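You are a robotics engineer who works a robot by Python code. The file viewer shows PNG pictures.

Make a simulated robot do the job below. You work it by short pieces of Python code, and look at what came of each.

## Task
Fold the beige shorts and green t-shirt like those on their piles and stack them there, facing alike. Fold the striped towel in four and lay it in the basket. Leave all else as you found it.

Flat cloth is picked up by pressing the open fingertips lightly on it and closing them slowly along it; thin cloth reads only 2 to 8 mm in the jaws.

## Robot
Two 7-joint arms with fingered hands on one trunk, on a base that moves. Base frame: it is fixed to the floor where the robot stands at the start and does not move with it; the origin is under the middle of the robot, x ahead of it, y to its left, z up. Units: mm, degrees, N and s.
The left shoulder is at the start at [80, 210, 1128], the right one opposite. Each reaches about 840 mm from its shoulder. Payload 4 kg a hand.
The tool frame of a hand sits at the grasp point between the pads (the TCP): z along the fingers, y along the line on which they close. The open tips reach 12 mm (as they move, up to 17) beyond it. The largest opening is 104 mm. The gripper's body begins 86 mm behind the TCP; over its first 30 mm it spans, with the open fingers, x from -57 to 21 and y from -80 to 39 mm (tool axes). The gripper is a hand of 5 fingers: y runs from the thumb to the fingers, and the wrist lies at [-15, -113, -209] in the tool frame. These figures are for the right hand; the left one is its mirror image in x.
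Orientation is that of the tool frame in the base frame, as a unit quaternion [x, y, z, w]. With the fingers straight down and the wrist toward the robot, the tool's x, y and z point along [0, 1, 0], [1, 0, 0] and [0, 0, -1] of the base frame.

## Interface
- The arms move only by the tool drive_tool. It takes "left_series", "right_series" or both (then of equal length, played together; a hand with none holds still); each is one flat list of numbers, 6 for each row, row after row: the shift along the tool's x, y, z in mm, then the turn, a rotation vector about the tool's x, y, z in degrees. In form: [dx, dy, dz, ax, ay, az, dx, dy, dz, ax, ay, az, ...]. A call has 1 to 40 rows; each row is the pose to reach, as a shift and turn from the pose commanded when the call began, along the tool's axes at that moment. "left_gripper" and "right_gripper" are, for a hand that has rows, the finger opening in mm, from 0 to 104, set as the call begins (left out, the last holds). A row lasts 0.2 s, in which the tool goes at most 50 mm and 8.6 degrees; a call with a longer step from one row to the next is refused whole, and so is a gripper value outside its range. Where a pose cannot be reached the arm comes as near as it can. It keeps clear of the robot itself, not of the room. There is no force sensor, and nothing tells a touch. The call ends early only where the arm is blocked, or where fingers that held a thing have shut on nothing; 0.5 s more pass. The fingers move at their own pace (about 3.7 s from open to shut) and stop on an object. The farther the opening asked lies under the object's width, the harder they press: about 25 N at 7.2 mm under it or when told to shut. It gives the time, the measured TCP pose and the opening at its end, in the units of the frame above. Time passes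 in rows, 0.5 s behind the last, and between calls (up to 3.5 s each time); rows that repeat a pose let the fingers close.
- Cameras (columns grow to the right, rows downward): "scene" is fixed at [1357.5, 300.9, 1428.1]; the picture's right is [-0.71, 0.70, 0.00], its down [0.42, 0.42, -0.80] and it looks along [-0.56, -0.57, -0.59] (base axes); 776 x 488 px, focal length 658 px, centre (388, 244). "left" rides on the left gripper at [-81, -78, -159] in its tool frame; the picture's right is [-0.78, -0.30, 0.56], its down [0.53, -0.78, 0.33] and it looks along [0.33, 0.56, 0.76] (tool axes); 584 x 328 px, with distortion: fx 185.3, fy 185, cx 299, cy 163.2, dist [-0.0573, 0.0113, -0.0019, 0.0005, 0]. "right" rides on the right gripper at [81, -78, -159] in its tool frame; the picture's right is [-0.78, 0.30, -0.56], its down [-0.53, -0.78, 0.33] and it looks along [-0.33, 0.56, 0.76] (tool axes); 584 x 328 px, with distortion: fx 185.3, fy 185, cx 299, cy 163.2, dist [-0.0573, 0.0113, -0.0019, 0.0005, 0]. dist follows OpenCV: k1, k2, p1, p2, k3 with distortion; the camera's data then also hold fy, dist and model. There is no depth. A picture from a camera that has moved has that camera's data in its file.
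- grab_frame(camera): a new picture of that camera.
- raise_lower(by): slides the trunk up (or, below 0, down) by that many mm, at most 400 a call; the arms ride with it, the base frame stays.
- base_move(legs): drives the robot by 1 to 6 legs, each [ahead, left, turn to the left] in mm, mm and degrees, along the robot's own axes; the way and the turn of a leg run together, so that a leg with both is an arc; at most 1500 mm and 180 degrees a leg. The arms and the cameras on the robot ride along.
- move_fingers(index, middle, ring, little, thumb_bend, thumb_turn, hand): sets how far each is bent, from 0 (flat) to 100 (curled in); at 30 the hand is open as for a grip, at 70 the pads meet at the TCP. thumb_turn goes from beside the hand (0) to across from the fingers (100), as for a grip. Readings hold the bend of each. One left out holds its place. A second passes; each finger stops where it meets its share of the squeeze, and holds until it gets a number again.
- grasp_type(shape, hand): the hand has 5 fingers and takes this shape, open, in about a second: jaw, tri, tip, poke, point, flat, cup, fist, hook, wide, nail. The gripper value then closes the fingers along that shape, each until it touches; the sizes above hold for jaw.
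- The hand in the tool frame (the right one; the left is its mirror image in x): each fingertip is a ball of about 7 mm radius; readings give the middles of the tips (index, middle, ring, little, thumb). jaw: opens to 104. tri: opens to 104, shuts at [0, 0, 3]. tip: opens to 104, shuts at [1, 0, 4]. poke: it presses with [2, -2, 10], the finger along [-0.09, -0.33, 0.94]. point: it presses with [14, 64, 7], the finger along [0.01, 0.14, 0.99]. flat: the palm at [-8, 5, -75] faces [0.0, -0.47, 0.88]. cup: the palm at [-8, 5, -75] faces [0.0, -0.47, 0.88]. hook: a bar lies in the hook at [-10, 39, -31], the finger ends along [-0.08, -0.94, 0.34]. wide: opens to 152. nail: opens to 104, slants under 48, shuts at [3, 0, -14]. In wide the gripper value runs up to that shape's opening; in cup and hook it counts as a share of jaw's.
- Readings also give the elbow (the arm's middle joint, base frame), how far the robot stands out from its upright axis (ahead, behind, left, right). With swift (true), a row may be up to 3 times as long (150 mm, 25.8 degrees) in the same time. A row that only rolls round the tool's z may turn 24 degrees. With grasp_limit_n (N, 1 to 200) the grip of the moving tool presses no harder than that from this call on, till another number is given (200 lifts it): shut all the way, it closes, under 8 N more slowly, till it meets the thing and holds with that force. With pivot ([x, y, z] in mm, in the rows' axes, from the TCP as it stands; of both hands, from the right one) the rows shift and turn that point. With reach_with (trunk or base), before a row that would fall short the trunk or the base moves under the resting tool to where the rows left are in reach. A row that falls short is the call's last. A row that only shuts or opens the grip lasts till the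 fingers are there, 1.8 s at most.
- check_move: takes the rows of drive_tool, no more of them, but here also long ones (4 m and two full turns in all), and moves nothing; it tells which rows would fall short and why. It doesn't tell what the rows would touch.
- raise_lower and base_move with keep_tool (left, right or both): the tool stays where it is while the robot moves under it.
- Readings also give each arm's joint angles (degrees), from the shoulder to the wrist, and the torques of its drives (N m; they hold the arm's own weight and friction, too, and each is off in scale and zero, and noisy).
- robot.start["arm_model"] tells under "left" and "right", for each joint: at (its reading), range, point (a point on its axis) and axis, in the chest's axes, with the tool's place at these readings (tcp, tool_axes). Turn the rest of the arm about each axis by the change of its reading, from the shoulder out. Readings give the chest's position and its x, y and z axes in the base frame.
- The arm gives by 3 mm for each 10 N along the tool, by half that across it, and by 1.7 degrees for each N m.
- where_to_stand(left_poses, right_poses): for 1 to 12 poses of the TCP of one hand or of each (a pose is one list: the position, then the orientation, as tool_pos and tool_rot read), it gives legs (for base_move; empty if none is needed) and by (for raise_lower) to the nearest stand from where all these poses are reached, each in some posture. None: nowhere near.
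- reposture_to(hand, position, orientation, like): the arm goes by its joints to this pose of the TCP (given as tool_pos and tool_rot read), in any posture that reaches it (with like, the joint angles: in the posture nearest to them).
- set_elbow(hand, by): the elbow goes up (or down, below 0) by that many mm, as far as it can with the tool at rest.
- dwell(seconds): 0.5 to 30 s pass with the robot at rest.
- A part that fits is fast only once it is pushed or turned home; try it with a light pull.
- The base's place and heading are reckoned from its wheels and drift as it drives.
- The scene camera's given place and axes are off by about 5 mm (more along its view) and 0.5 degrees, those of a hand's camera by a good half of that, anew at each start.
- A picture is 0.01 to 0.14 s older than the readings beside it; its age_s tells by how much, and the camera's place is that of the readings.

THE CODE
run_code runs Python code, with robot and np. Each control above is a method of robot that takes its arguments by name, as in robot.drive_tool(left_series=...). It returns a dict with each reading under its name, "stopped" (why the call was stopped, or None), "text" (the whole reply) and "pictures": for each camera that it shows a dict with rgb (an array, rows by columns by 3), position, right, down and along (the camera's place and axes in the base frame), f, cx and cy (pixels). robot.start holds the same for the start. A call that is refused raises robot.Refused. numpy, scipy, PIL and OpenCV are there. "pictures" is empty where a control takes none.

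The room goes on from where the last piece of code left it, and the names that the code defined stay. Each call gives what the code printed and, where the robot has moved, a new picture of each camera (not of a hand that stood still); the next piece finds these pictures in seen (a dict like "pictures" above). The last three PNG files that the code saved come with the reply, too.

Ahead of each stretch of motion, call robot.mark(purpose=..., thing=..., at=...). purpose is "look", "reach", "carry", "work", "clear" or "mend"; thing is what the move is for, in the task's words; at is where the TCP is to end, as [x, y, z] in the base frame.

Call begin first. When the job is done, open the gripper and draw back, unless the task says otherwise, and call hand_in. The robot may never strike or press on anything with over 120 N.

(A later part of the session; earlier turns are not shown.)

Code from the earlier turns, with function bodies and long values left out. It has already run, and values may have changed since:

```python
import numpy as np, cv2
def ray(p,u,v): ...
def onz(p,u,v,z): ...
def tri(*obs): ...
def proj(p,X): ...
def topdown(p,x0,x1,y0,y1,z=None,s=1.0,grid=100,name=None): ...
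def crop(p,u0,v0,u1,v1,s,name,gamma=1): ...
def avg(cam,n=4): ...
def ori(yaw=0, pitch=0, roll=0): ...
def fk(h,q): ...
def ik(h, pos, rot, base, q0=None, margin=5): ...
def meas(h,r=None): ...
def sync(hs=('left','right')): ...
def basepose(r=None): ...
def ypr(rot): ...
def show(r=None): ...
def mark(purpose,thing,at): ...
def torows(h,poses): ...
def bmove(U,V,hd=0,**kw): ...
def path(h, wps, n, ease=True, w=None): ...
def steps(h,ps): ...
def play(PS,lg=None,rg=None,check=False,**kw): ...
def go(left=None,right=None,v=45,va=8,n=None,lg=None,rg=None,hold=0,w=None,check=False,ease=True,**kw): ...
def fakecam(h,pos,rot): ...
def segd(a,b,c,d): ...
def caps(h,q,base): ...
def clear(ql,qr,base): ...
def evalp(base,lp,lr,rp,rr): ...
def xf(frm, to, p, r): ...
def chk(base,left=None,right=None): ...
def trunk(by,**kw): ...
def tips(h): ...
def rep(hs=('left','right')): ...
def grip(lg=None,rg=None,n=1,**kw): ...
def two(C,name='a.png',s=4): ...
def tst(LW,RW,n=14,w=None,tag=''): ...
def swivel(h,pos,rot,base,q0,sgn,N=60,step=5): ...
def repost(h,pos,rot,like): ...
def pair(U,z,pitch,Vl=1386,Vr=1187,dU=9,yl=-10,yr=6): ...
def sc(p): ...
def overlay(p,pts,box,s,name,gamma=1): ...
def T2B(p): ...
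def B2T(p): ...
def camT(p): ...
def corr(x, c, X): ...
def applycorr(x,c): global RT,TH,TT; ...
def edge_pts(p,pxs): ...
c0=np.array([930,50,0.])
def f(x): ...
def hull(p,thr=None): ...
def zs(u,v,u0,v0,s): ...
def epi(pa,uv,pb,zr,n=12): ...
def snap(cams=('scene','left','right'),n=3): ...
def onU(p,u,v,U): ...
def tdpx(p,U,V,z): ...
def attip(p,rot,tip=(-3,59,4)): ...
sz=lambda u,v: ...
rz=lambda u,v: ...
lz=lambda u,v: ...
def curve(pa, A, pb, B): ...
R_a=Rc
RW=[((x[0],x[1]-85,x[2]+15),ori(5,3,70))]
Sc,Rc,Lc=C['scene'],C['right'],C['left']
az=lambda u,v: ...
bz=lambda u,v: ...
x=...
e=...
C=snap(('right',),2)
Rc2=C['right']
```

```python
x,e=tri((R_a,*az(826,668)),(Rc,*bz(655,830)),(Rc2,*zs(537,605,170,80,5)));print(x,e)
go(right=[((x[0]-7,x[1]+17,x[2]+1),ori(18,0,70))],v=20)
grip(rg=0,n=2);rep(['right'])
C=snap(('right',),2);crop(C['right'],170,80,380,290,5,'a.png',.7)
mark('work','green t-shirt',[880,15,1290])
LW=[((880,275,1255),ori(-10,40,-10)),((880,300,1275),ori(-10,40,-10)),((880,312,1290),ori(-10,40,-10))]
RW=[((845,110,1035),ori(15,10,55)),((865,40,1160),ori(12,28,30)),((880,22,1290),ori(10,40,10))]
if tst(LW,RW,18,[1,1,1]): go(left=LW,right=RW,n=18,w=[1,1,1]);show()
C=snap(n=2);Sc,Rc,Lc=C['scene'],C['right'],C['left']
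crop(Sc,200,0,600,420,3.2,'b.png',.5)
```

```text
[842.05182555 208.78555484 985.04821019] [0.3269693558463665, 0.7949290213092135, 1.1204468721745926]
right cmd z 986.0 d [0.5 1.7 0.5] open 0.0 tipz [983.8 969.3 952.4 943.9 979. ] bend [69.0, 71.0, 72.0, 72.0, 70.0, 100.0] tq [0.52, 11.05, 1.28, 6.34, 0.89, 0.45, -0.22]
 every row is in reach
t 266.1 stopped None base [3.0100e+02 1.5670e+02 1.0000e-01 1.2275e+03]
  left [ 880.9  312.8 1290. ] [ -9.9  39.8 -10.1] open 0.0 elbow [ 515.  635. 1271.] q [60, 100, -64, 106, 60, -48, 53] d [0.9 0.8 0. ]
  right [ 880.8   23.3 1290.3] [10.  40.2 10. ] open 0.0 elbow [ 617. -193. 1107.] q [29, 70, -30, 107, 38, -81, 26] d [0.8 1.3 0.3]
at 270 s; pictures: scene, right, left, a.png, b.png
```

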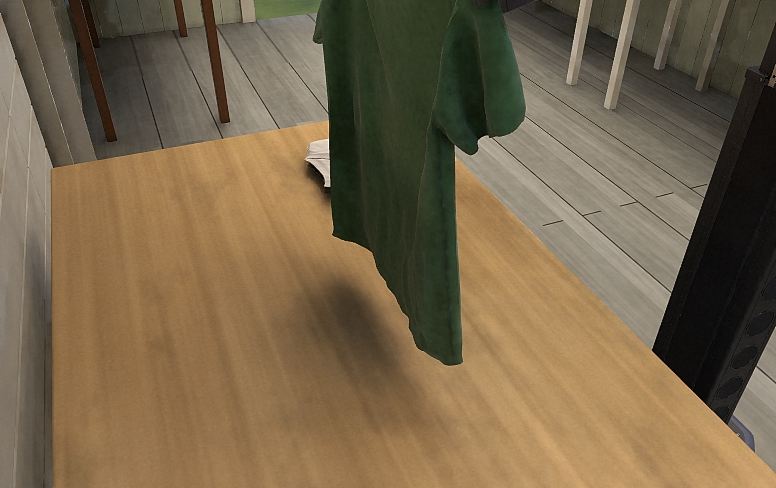

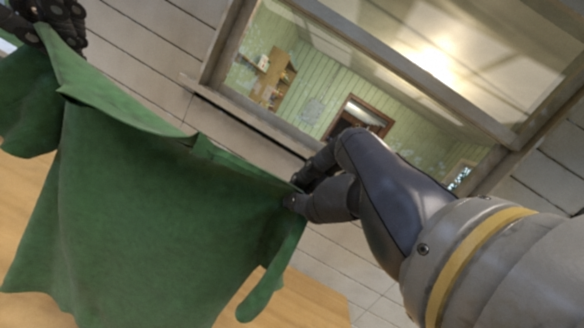

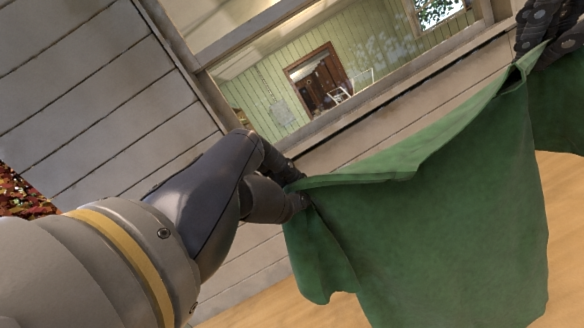

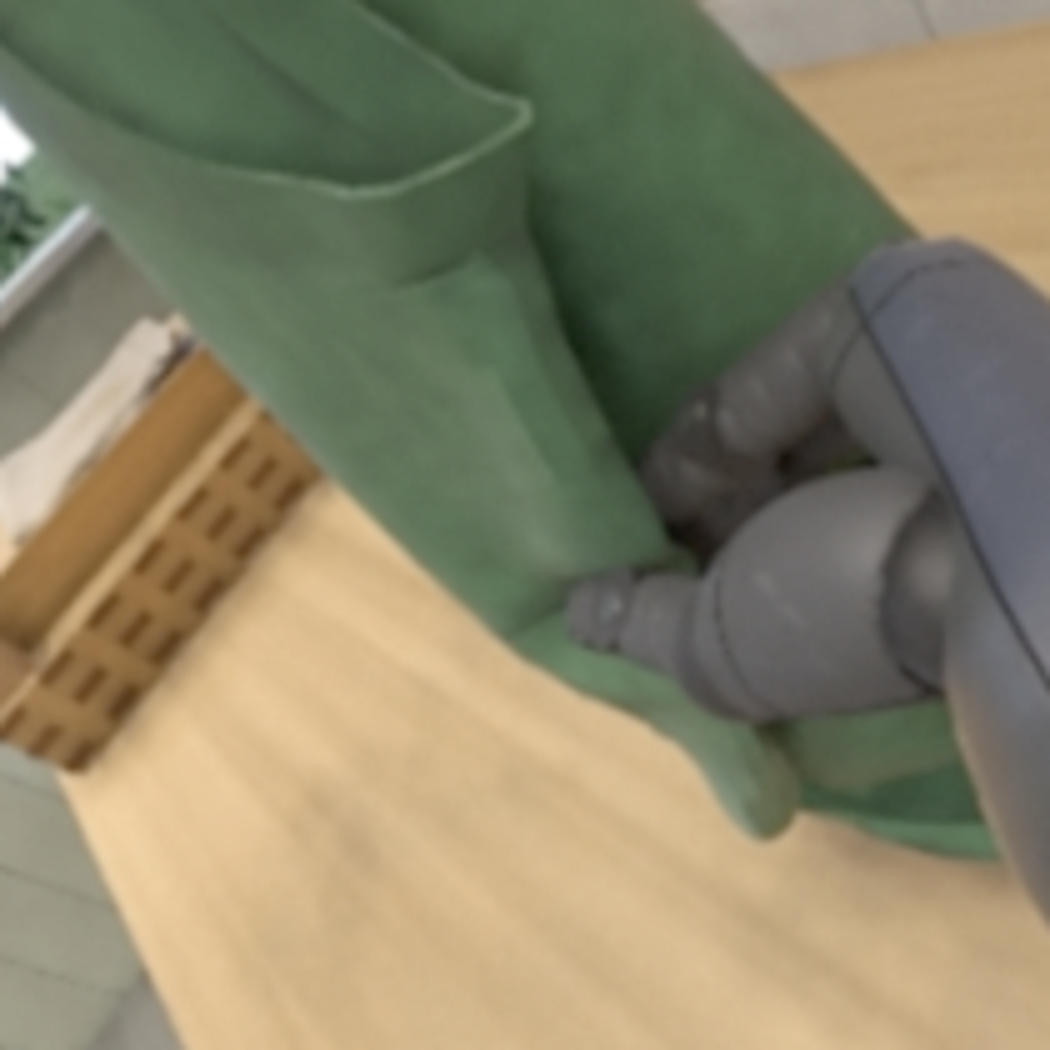

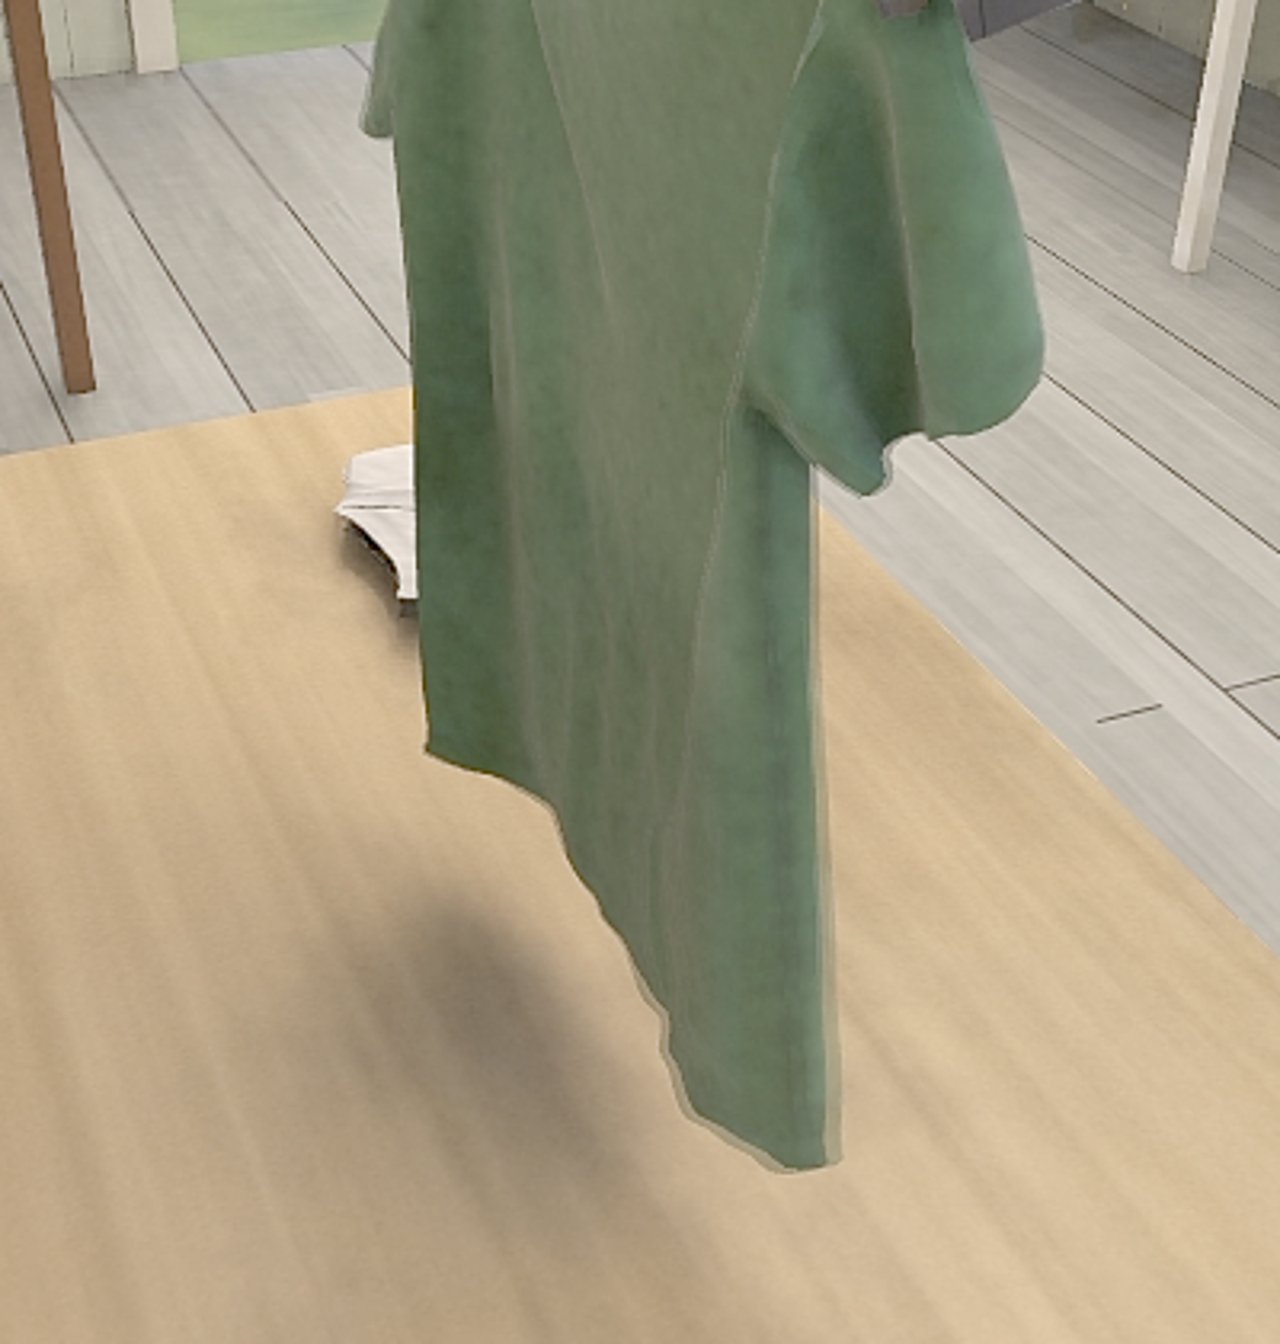

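```python
mark('carry','green t-shirt',[740,315,830])
def pr(U,z,pi,Vl=316,Vr=24,ro=8): return ((U,Vl,z),ori(-10,pi,-ro)),((U,Vr,z),ori(10,pi,ro))
W=[pr(1060,1285,48),pr(1165,1245,50),pr(1130,1200,48),pr(990,1068,40),pr(855,942,35),pr(738,832,32)]
LW=[a for a,_ in W];RW=[b_ for _,b_ in W];w=[1.8,1.3,.7,1.9,1.8,1.7]
if tst(LW,RW,34,w): go(left=LW,right=RW,n=34,w=w);show()
C=snap(n=2)
topdown(C['scene'],600,1250,-150,550,z=805,s=1.8,name='b.png',grid=50)
```

```text
every row is in reach
t 279.2 stopped None base [3.0100e+02 1.5670e+02 1.0000e-01 1.2275e+03]
  left [737.3 316.7 831.7] [-9.8 32.  -8.1] open 0.0 elbow [ 308.  570. 1015.] q [107, 42, -142, 107, -49, -18, 88] d [-0.7  0.7 -0.3]
  right [738.1  25.  831.9] [ 9.8 32.1  8.2] open 0.0 elbow [246.  -8. 962.] q [19, -24, -10, 107, 54, -28, -58] d [ 0.1  1.  -0.1]
at 283 s; pictures: scene, right, left, b.png
```

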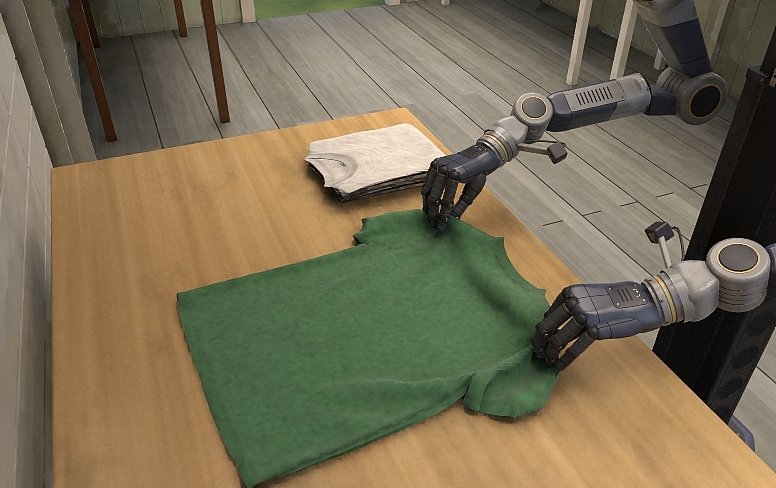

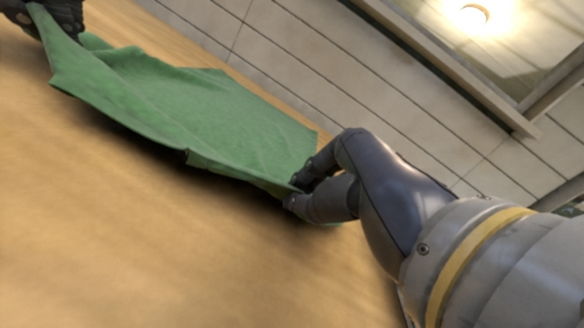

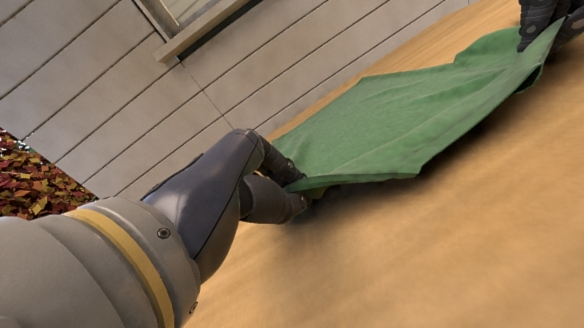

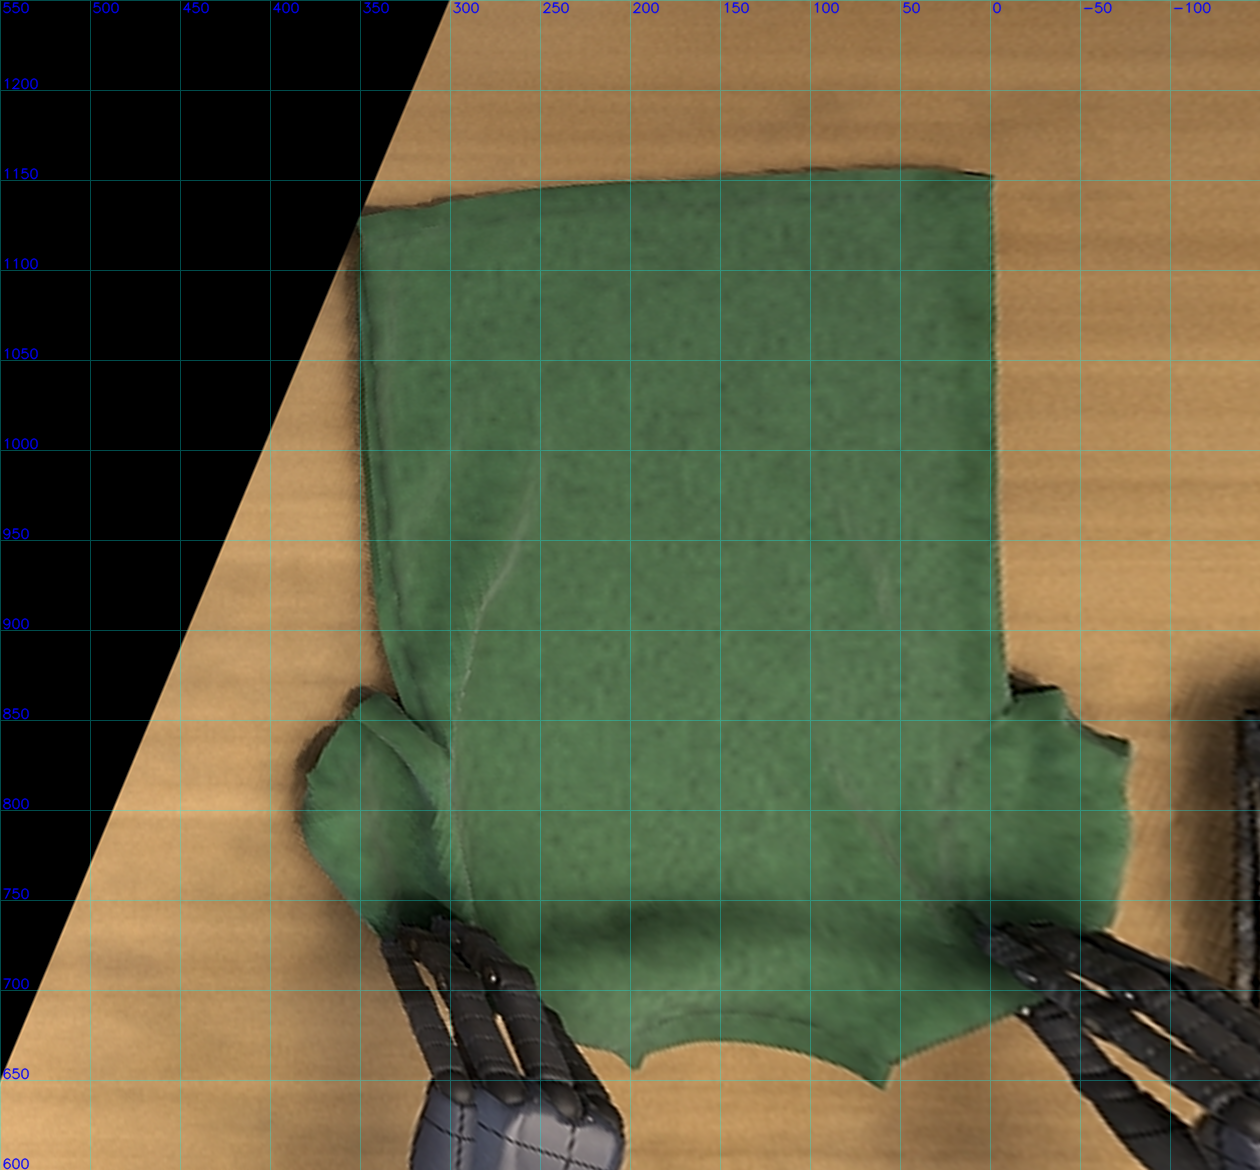

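```python
mark('clear','green t-shirt',[760,400,980])
LW=[((700,330,842),ori(-8,26,-8)),((680,345,890),ori(-5,15,-5)),((760,420,980),ori(0,0,0))]
RW=[((700,15,842),ori(8,26,8)),((680,0,890),ori(5,15,5)),((760,-70,980),ori(0,0,0))]
if tst(LW,RW,12,[1,1,2]):
    grip(30,30,n=1);go(left=LW,right=RW,n=12,w=[1,1,2]);show()
    C=snap(n=4)
    topdown(C['scene'],600,1250,-150,550,z=804,s=1.8,name='b.png',grid=50)
    topdown(C['left'],600,1000,100,550,z=804,s=2.4,name='a.png',grid=50)
    topdown(C['right'],600,1000,-180,270,z=804,s=2.4,name='c.png',grid=50)
```

```text
every row is in reach
t 289.0 stopped None base [3.0100e+02 1.5670e+02 1.0000e-01 1.2277e+03]
  left [759.1 420.5 980.3] [ 0.   0.  -0.2] open 31.4 elbow [ 462.  653. 1290.] q [70, 101, -106, 118, 57, -49, 65] d [-0.9  0.5  0.3]
  right [760.  -68.4 979.9] [-0.1  0.2 -0.1] open 29.4 elbow [ 468. -111.  947.] q [30, 24, -26, 120, 12, -103, 5] d [-0.   1.6 -0.1]
at 289 s; pictures: scene, right, left, b.png, a.png, c.png
```

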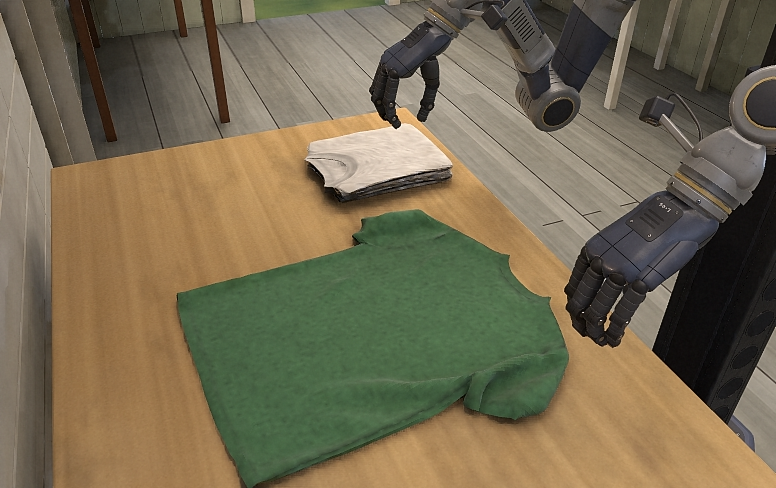

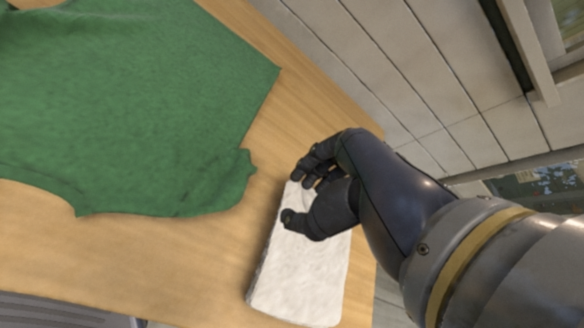

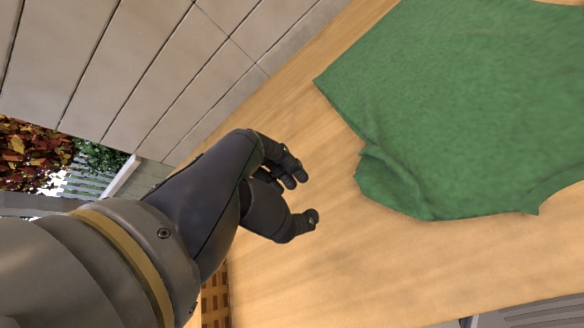

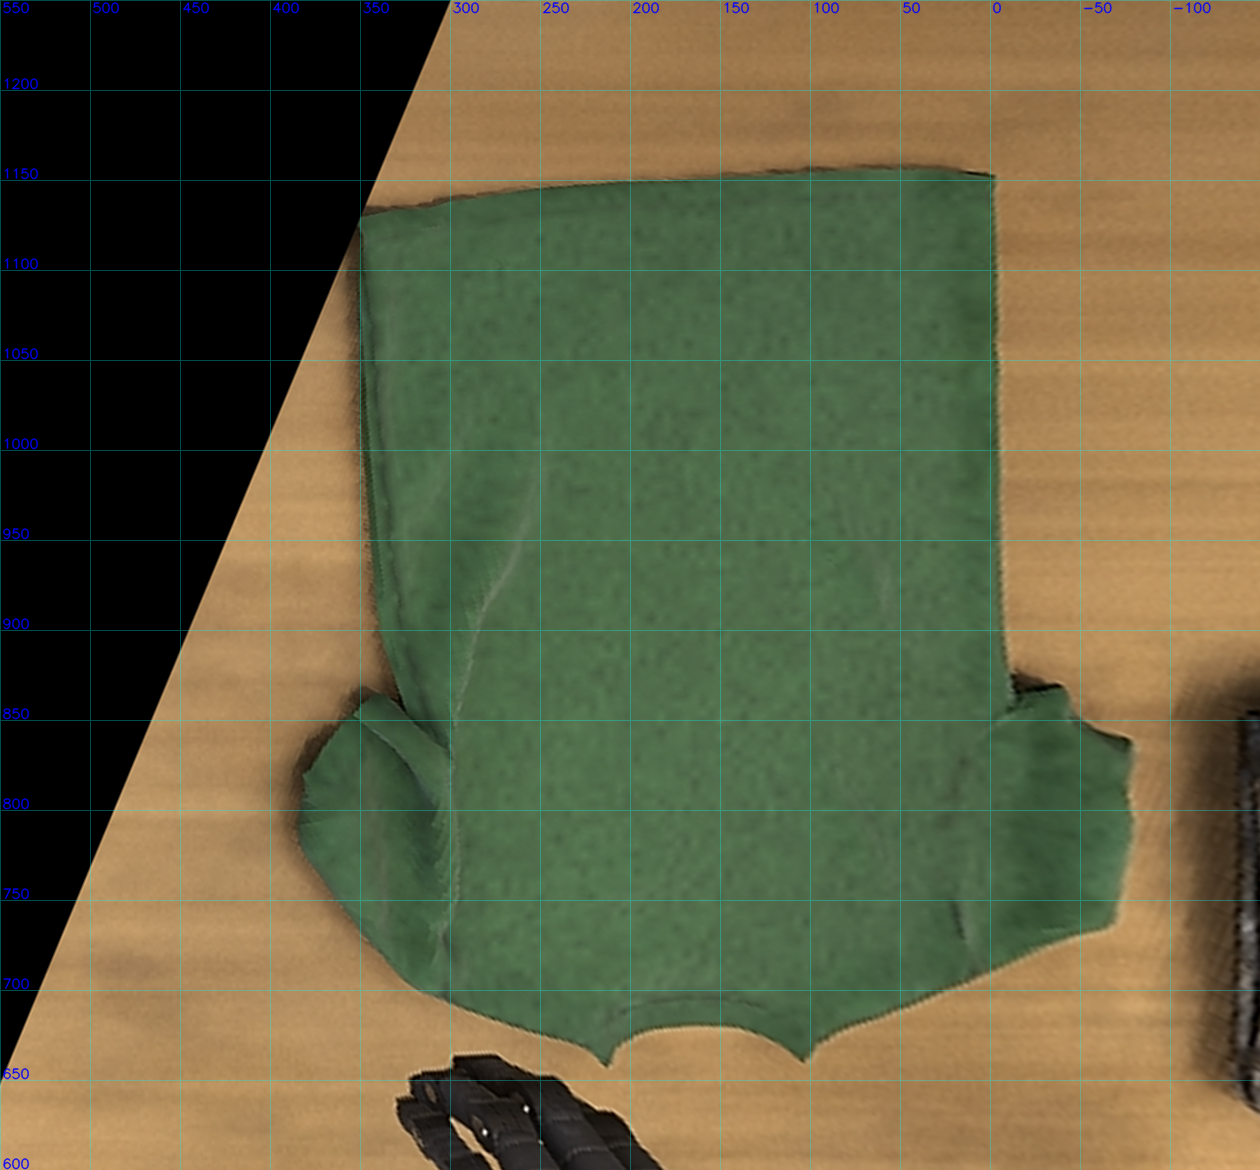

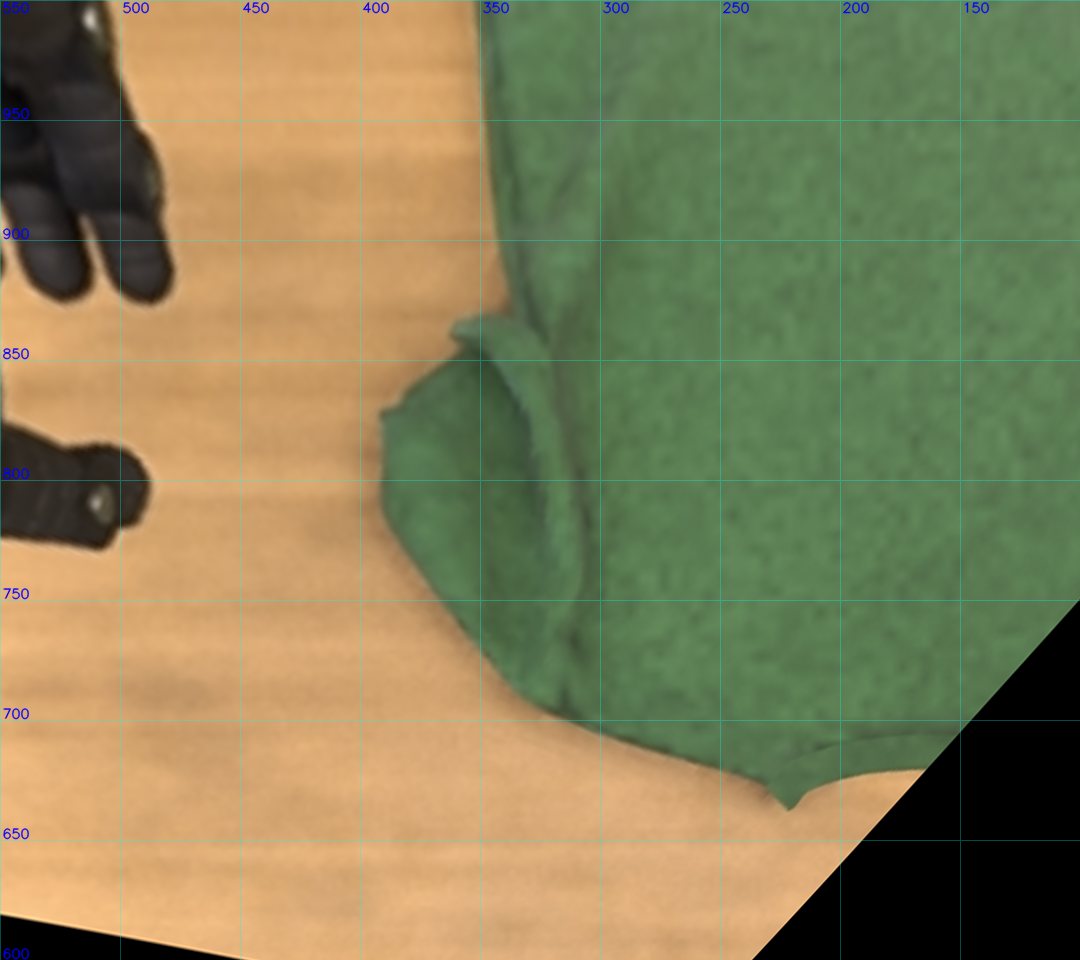

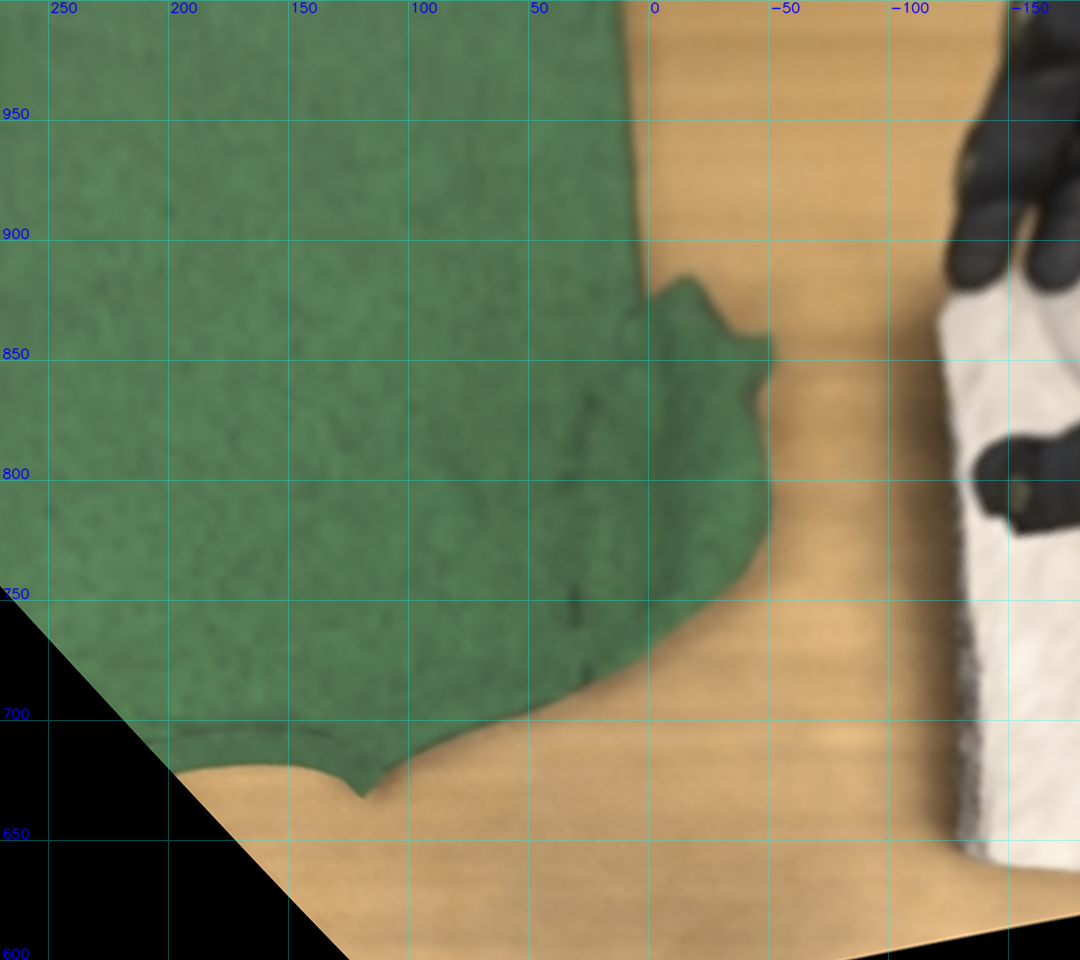

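```python
applycorr([-3,-9,0],c0);sync()
C=snap(('right',),3);topdown(C['right'],600,920,-400,-80,z=828,s=3,name='a.png',grid=50)
for base in[(400,130,20,1200),(400,160,10,1200),(420,200,0,1200),(380,130,25,1200)]:
    chk(base,[((718,305,900),ori(-10)),((718,305,812),ori(-10)),((728,255,870),ori(-10,0,15)),((730,208,825),ori(-10,0,35))],[((1105,338,900),ori(20)),((1105,338,812),ori(20)),((1095,275,885),ori(15,0,15)),((1092,212,830),ori(10,0,35))])
print()
for base in[(420,300,-20,1200),(430,260,-10,1200),(440,220,0,1200),(400,300,-25,1200)]:
    chk(base,[((1105,338,900),ori(-10)),((1105,338,812),ori(-10)),((1095,275,885),ori(-10,0,15)),((1092,212,830),ori(-10,5,35))],[((718,305,900),ori(10)),((718,305,812),ori(10)),((728,255,870),ori(10,0,15)),((730,208,825),ori(10,0,35))])
```

```text
(400, 130, 20, 1200) | every row is in reach
(400, 160, 10, 1200) | right hand would fall short: row 2 (row 2: joint 4 at its end (1 is at the shoulder); short by 22.0 mm and 0.0 degrees; another posture of the arm reaches the last pose; with reach_with the robot looks for a place from which the rows are in reach)
(420, 200, 0, 1200) | right hand would fall short: row 2 (row 2: joint 4 at its end (1 is at the shoulder); short by 22.0 mm and 0.0 degrees; another posture of the arm reaches the last pose; with reach_with the robot looks for a place from which the rows are in reach)
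(380, 130, 25, 1200) | every row is in reach

(420, 300, -20, 1200) | every row is in reach
(430, 260, -10, 1200) | every row is in reach
(440, 220, 0, 1200) | every row is in reach
(400, 300, -25, 1200) | every row is in reach
at 289 s; pictures: scene, a.png
```

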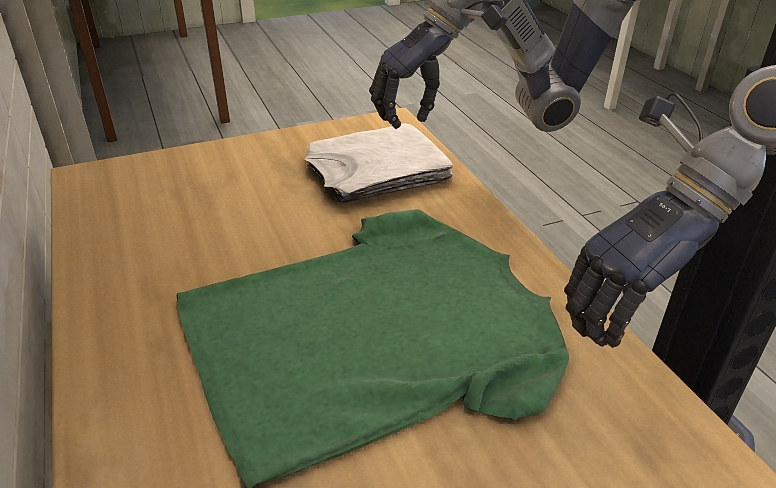

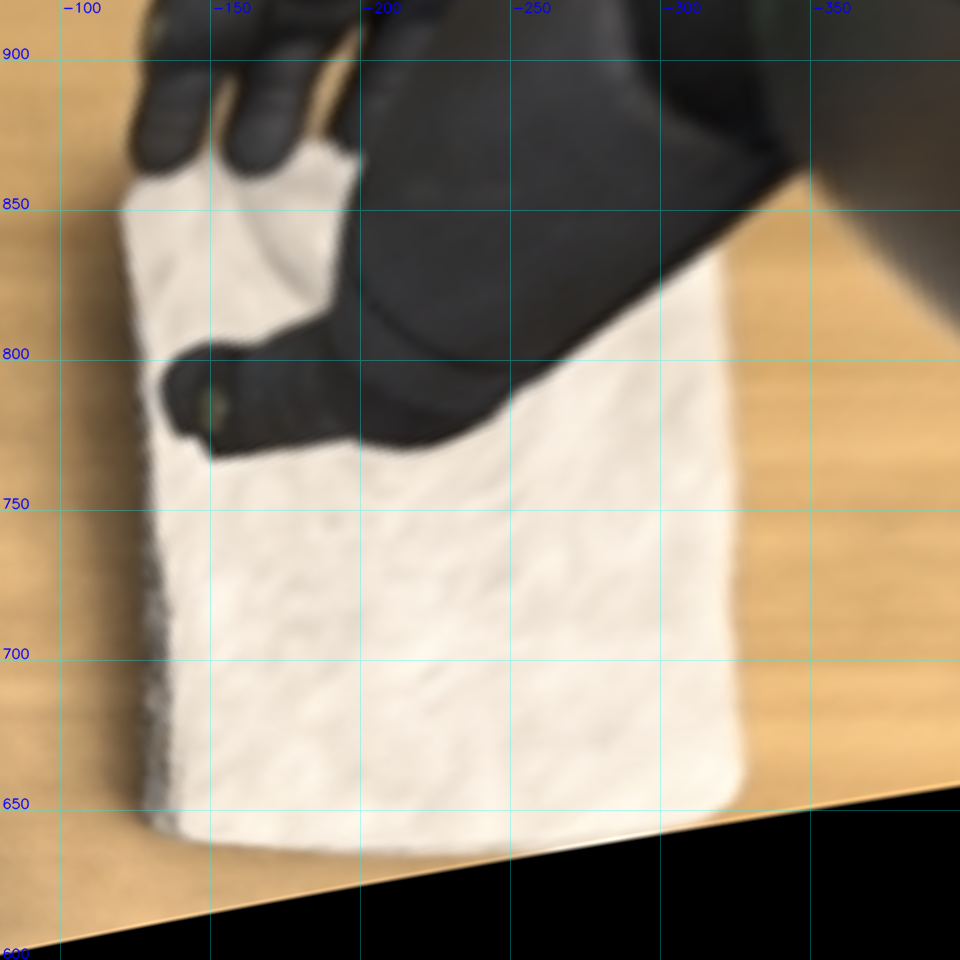

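```python
mark('reach','green t-shirt',[1105,338,812])
bmove(430,230,0);trunk(-25)
LW=[((1060,380,930),ori(-5)),((1104,340,865),ori(-5))];RW=[((760,180,920),ori(5)),((720,303,865),ori(10))]
if tst(LW,RW,14): go(left=LW,right=RW,v=40);show()
C=snap(n=3)
topdown(C['left'],950,1250,150,450,z=804,s=3,name='a.png',grid=50)
topdown(C['right'],620,920,150,450,z=804,s=3,name='b.png',grid=50)
```

```text
every row is in reach
t 295.5 stopped None base [4.3150e+02 2.3470e+02 3.0000e-01 1.2026e+03]
  left [1104.7  340.1  864.9] [-4.8 -0.  -0.3] open 31.4 elbow [ 782.  565. 1156.] q [21, 80, -102, 59, 59, -46, 50] d [ 0.7  0.1 -0.1]
  right [719.2 303.  864.1] [ 9.9 -0.2 -0.1] open 29.4 elbow [574.  20. 909.] q [-14, 14, -61, 114, -22, -103, 57] d [-0.8 -0.  -0.9]
at 295 s; pictures: scene, right, left, a.png, b.png
```

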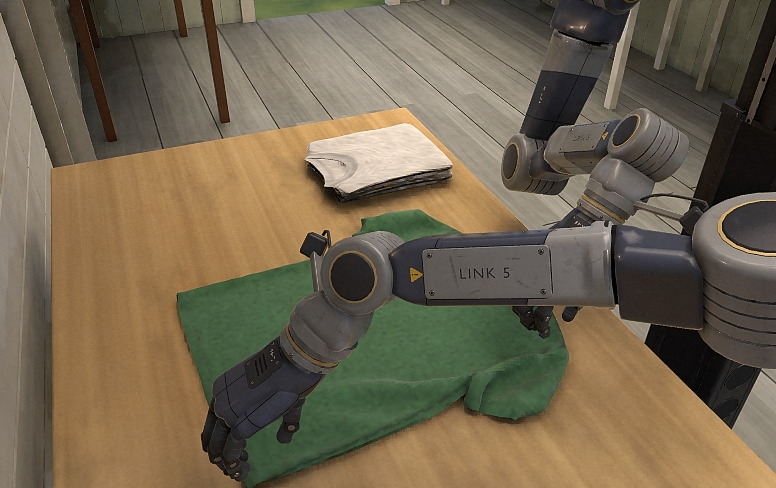

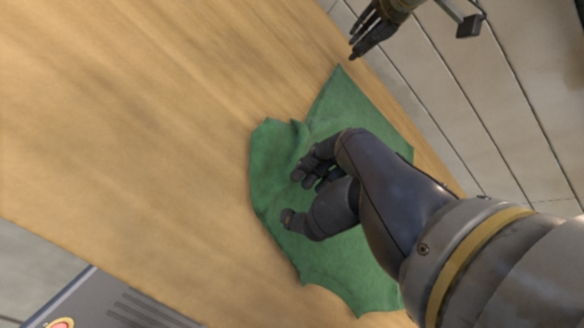

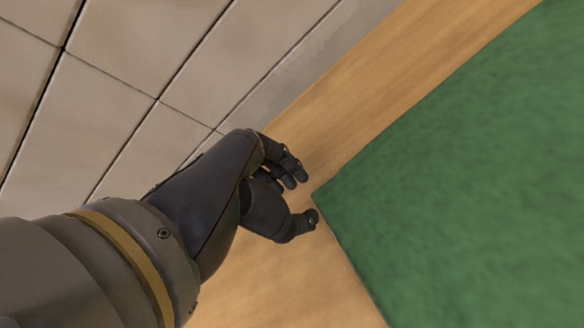

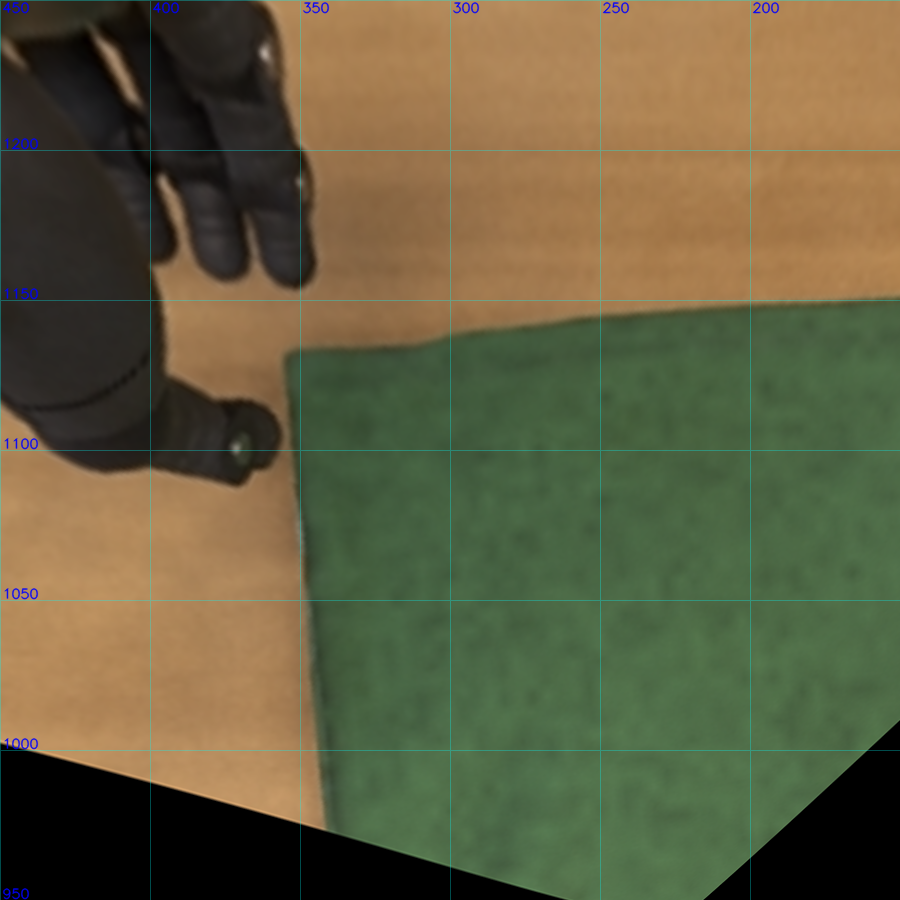

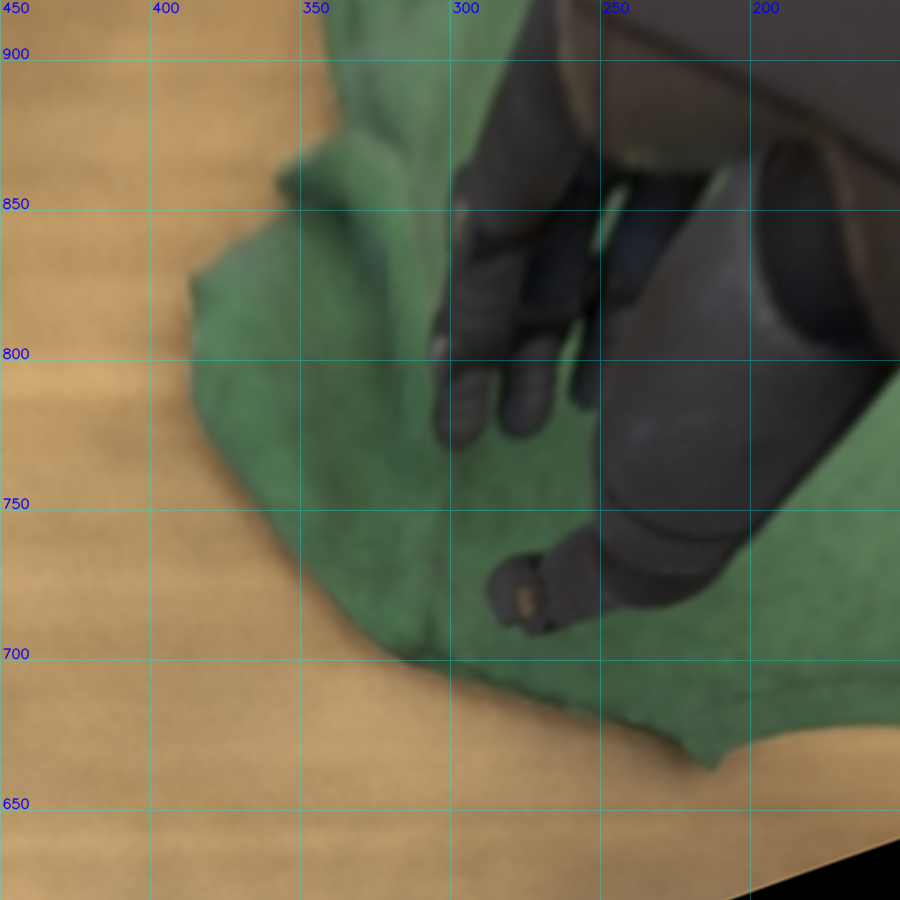

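```python
go(left=[((1107,342,810),ori(-3))],right=[((728,318,810),ori(5))],v=20);rep()
grip(0,0,n=2);rep()
mark('work','green t-shirt',[1097,208,828])
LW=[((1102,330,845),ori(-3,0,3)),((1096,275,880),ori(-5,0,18)),((1096,228,850),ori(-8,3,32)),((1096,207,826),ori(-8,3,38))]
RW=[((733,308,842),ori(5,0,3)),((738,258,872),ori(5,0,18)),((738,215,848),ori(5,0,32)),((738,196,832),ori(5,0,38))]
w=[1,1.5,1.3,.8]
if tst(LW,RW,14,w): go(left=LW,right=RW,n=14,w=w);show()
C=snap(n=2);two(C)
topdown(C['scene'],600,1200,-100,450,z=806,s=2,name='b.png',grid=50)
```

```text
left cmd z 810.0 d [ 1.1 -0.6  3. ] open 31.6 tipz [802.1 802.3 805.7 818.3 802. ] bend [59.0, 58.0, 58.0, 58.0, 57.0, 100.0] tq [-0.65, 11.09, 2.26, 0.02, -0.11, 0.11, -0.14]
right cmd z 810.0 d [ 0.1 -1.   3.3] open 29.7 tipz [803.  802.2 806.5 818.7 802.8] bend [59.0, 59.0, 58.0, 59.0, 58.0, 100.0] tq [0.07, 3.33, -0.14, 2.2, 0.4, 0.15, -0.16]
left cmd z 810.0 d [ 0.3 -1.6  3.3] open 0.0 tipz [802.2 803.6 805.5 818.3 803.5] bend [70.0, 71.0, 72.0, 72.0, 69.0, 100.0] tq [1.05, 11.28, 2.17, -0.36, -0.53, 0.17, -0.07]
right cmd z 810.0 d [ 1.  -0.7  3.9] open 0.0 tipz [802.1 801.9 807.3 818.5 802.4] bend [67.0, 70.0, 72.0, 72.0, 70.0, 100.0] tq [0.28, 1.98, -0.56, 2.56, 0.41, -0.16, -0.2]
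 every row is in reach
t 303.5 stopped None base [4.3150e+02 2.3470e+02 3.0000e-01 1.2023e+03]
  left [1097.2  205.4  825.6] [-7.8  3.2 38. ] open 0.0 elbow [ 760.  302. 1110.] q [-33, 71, -110, 7, 48, -62, 47] d [ 1.2 -1.6 -0.4]
  right [738.3 195.5 831.3] [ 5.2 -0.1 37.9] open 0.0 elbow [337.  32. 957.] q [4, -31, -8, 123, 34, -56, 0] d [ 0.3 -0.5 -0.7]
at 304 s; pictures: scene, right, left, a.png, b.png
```

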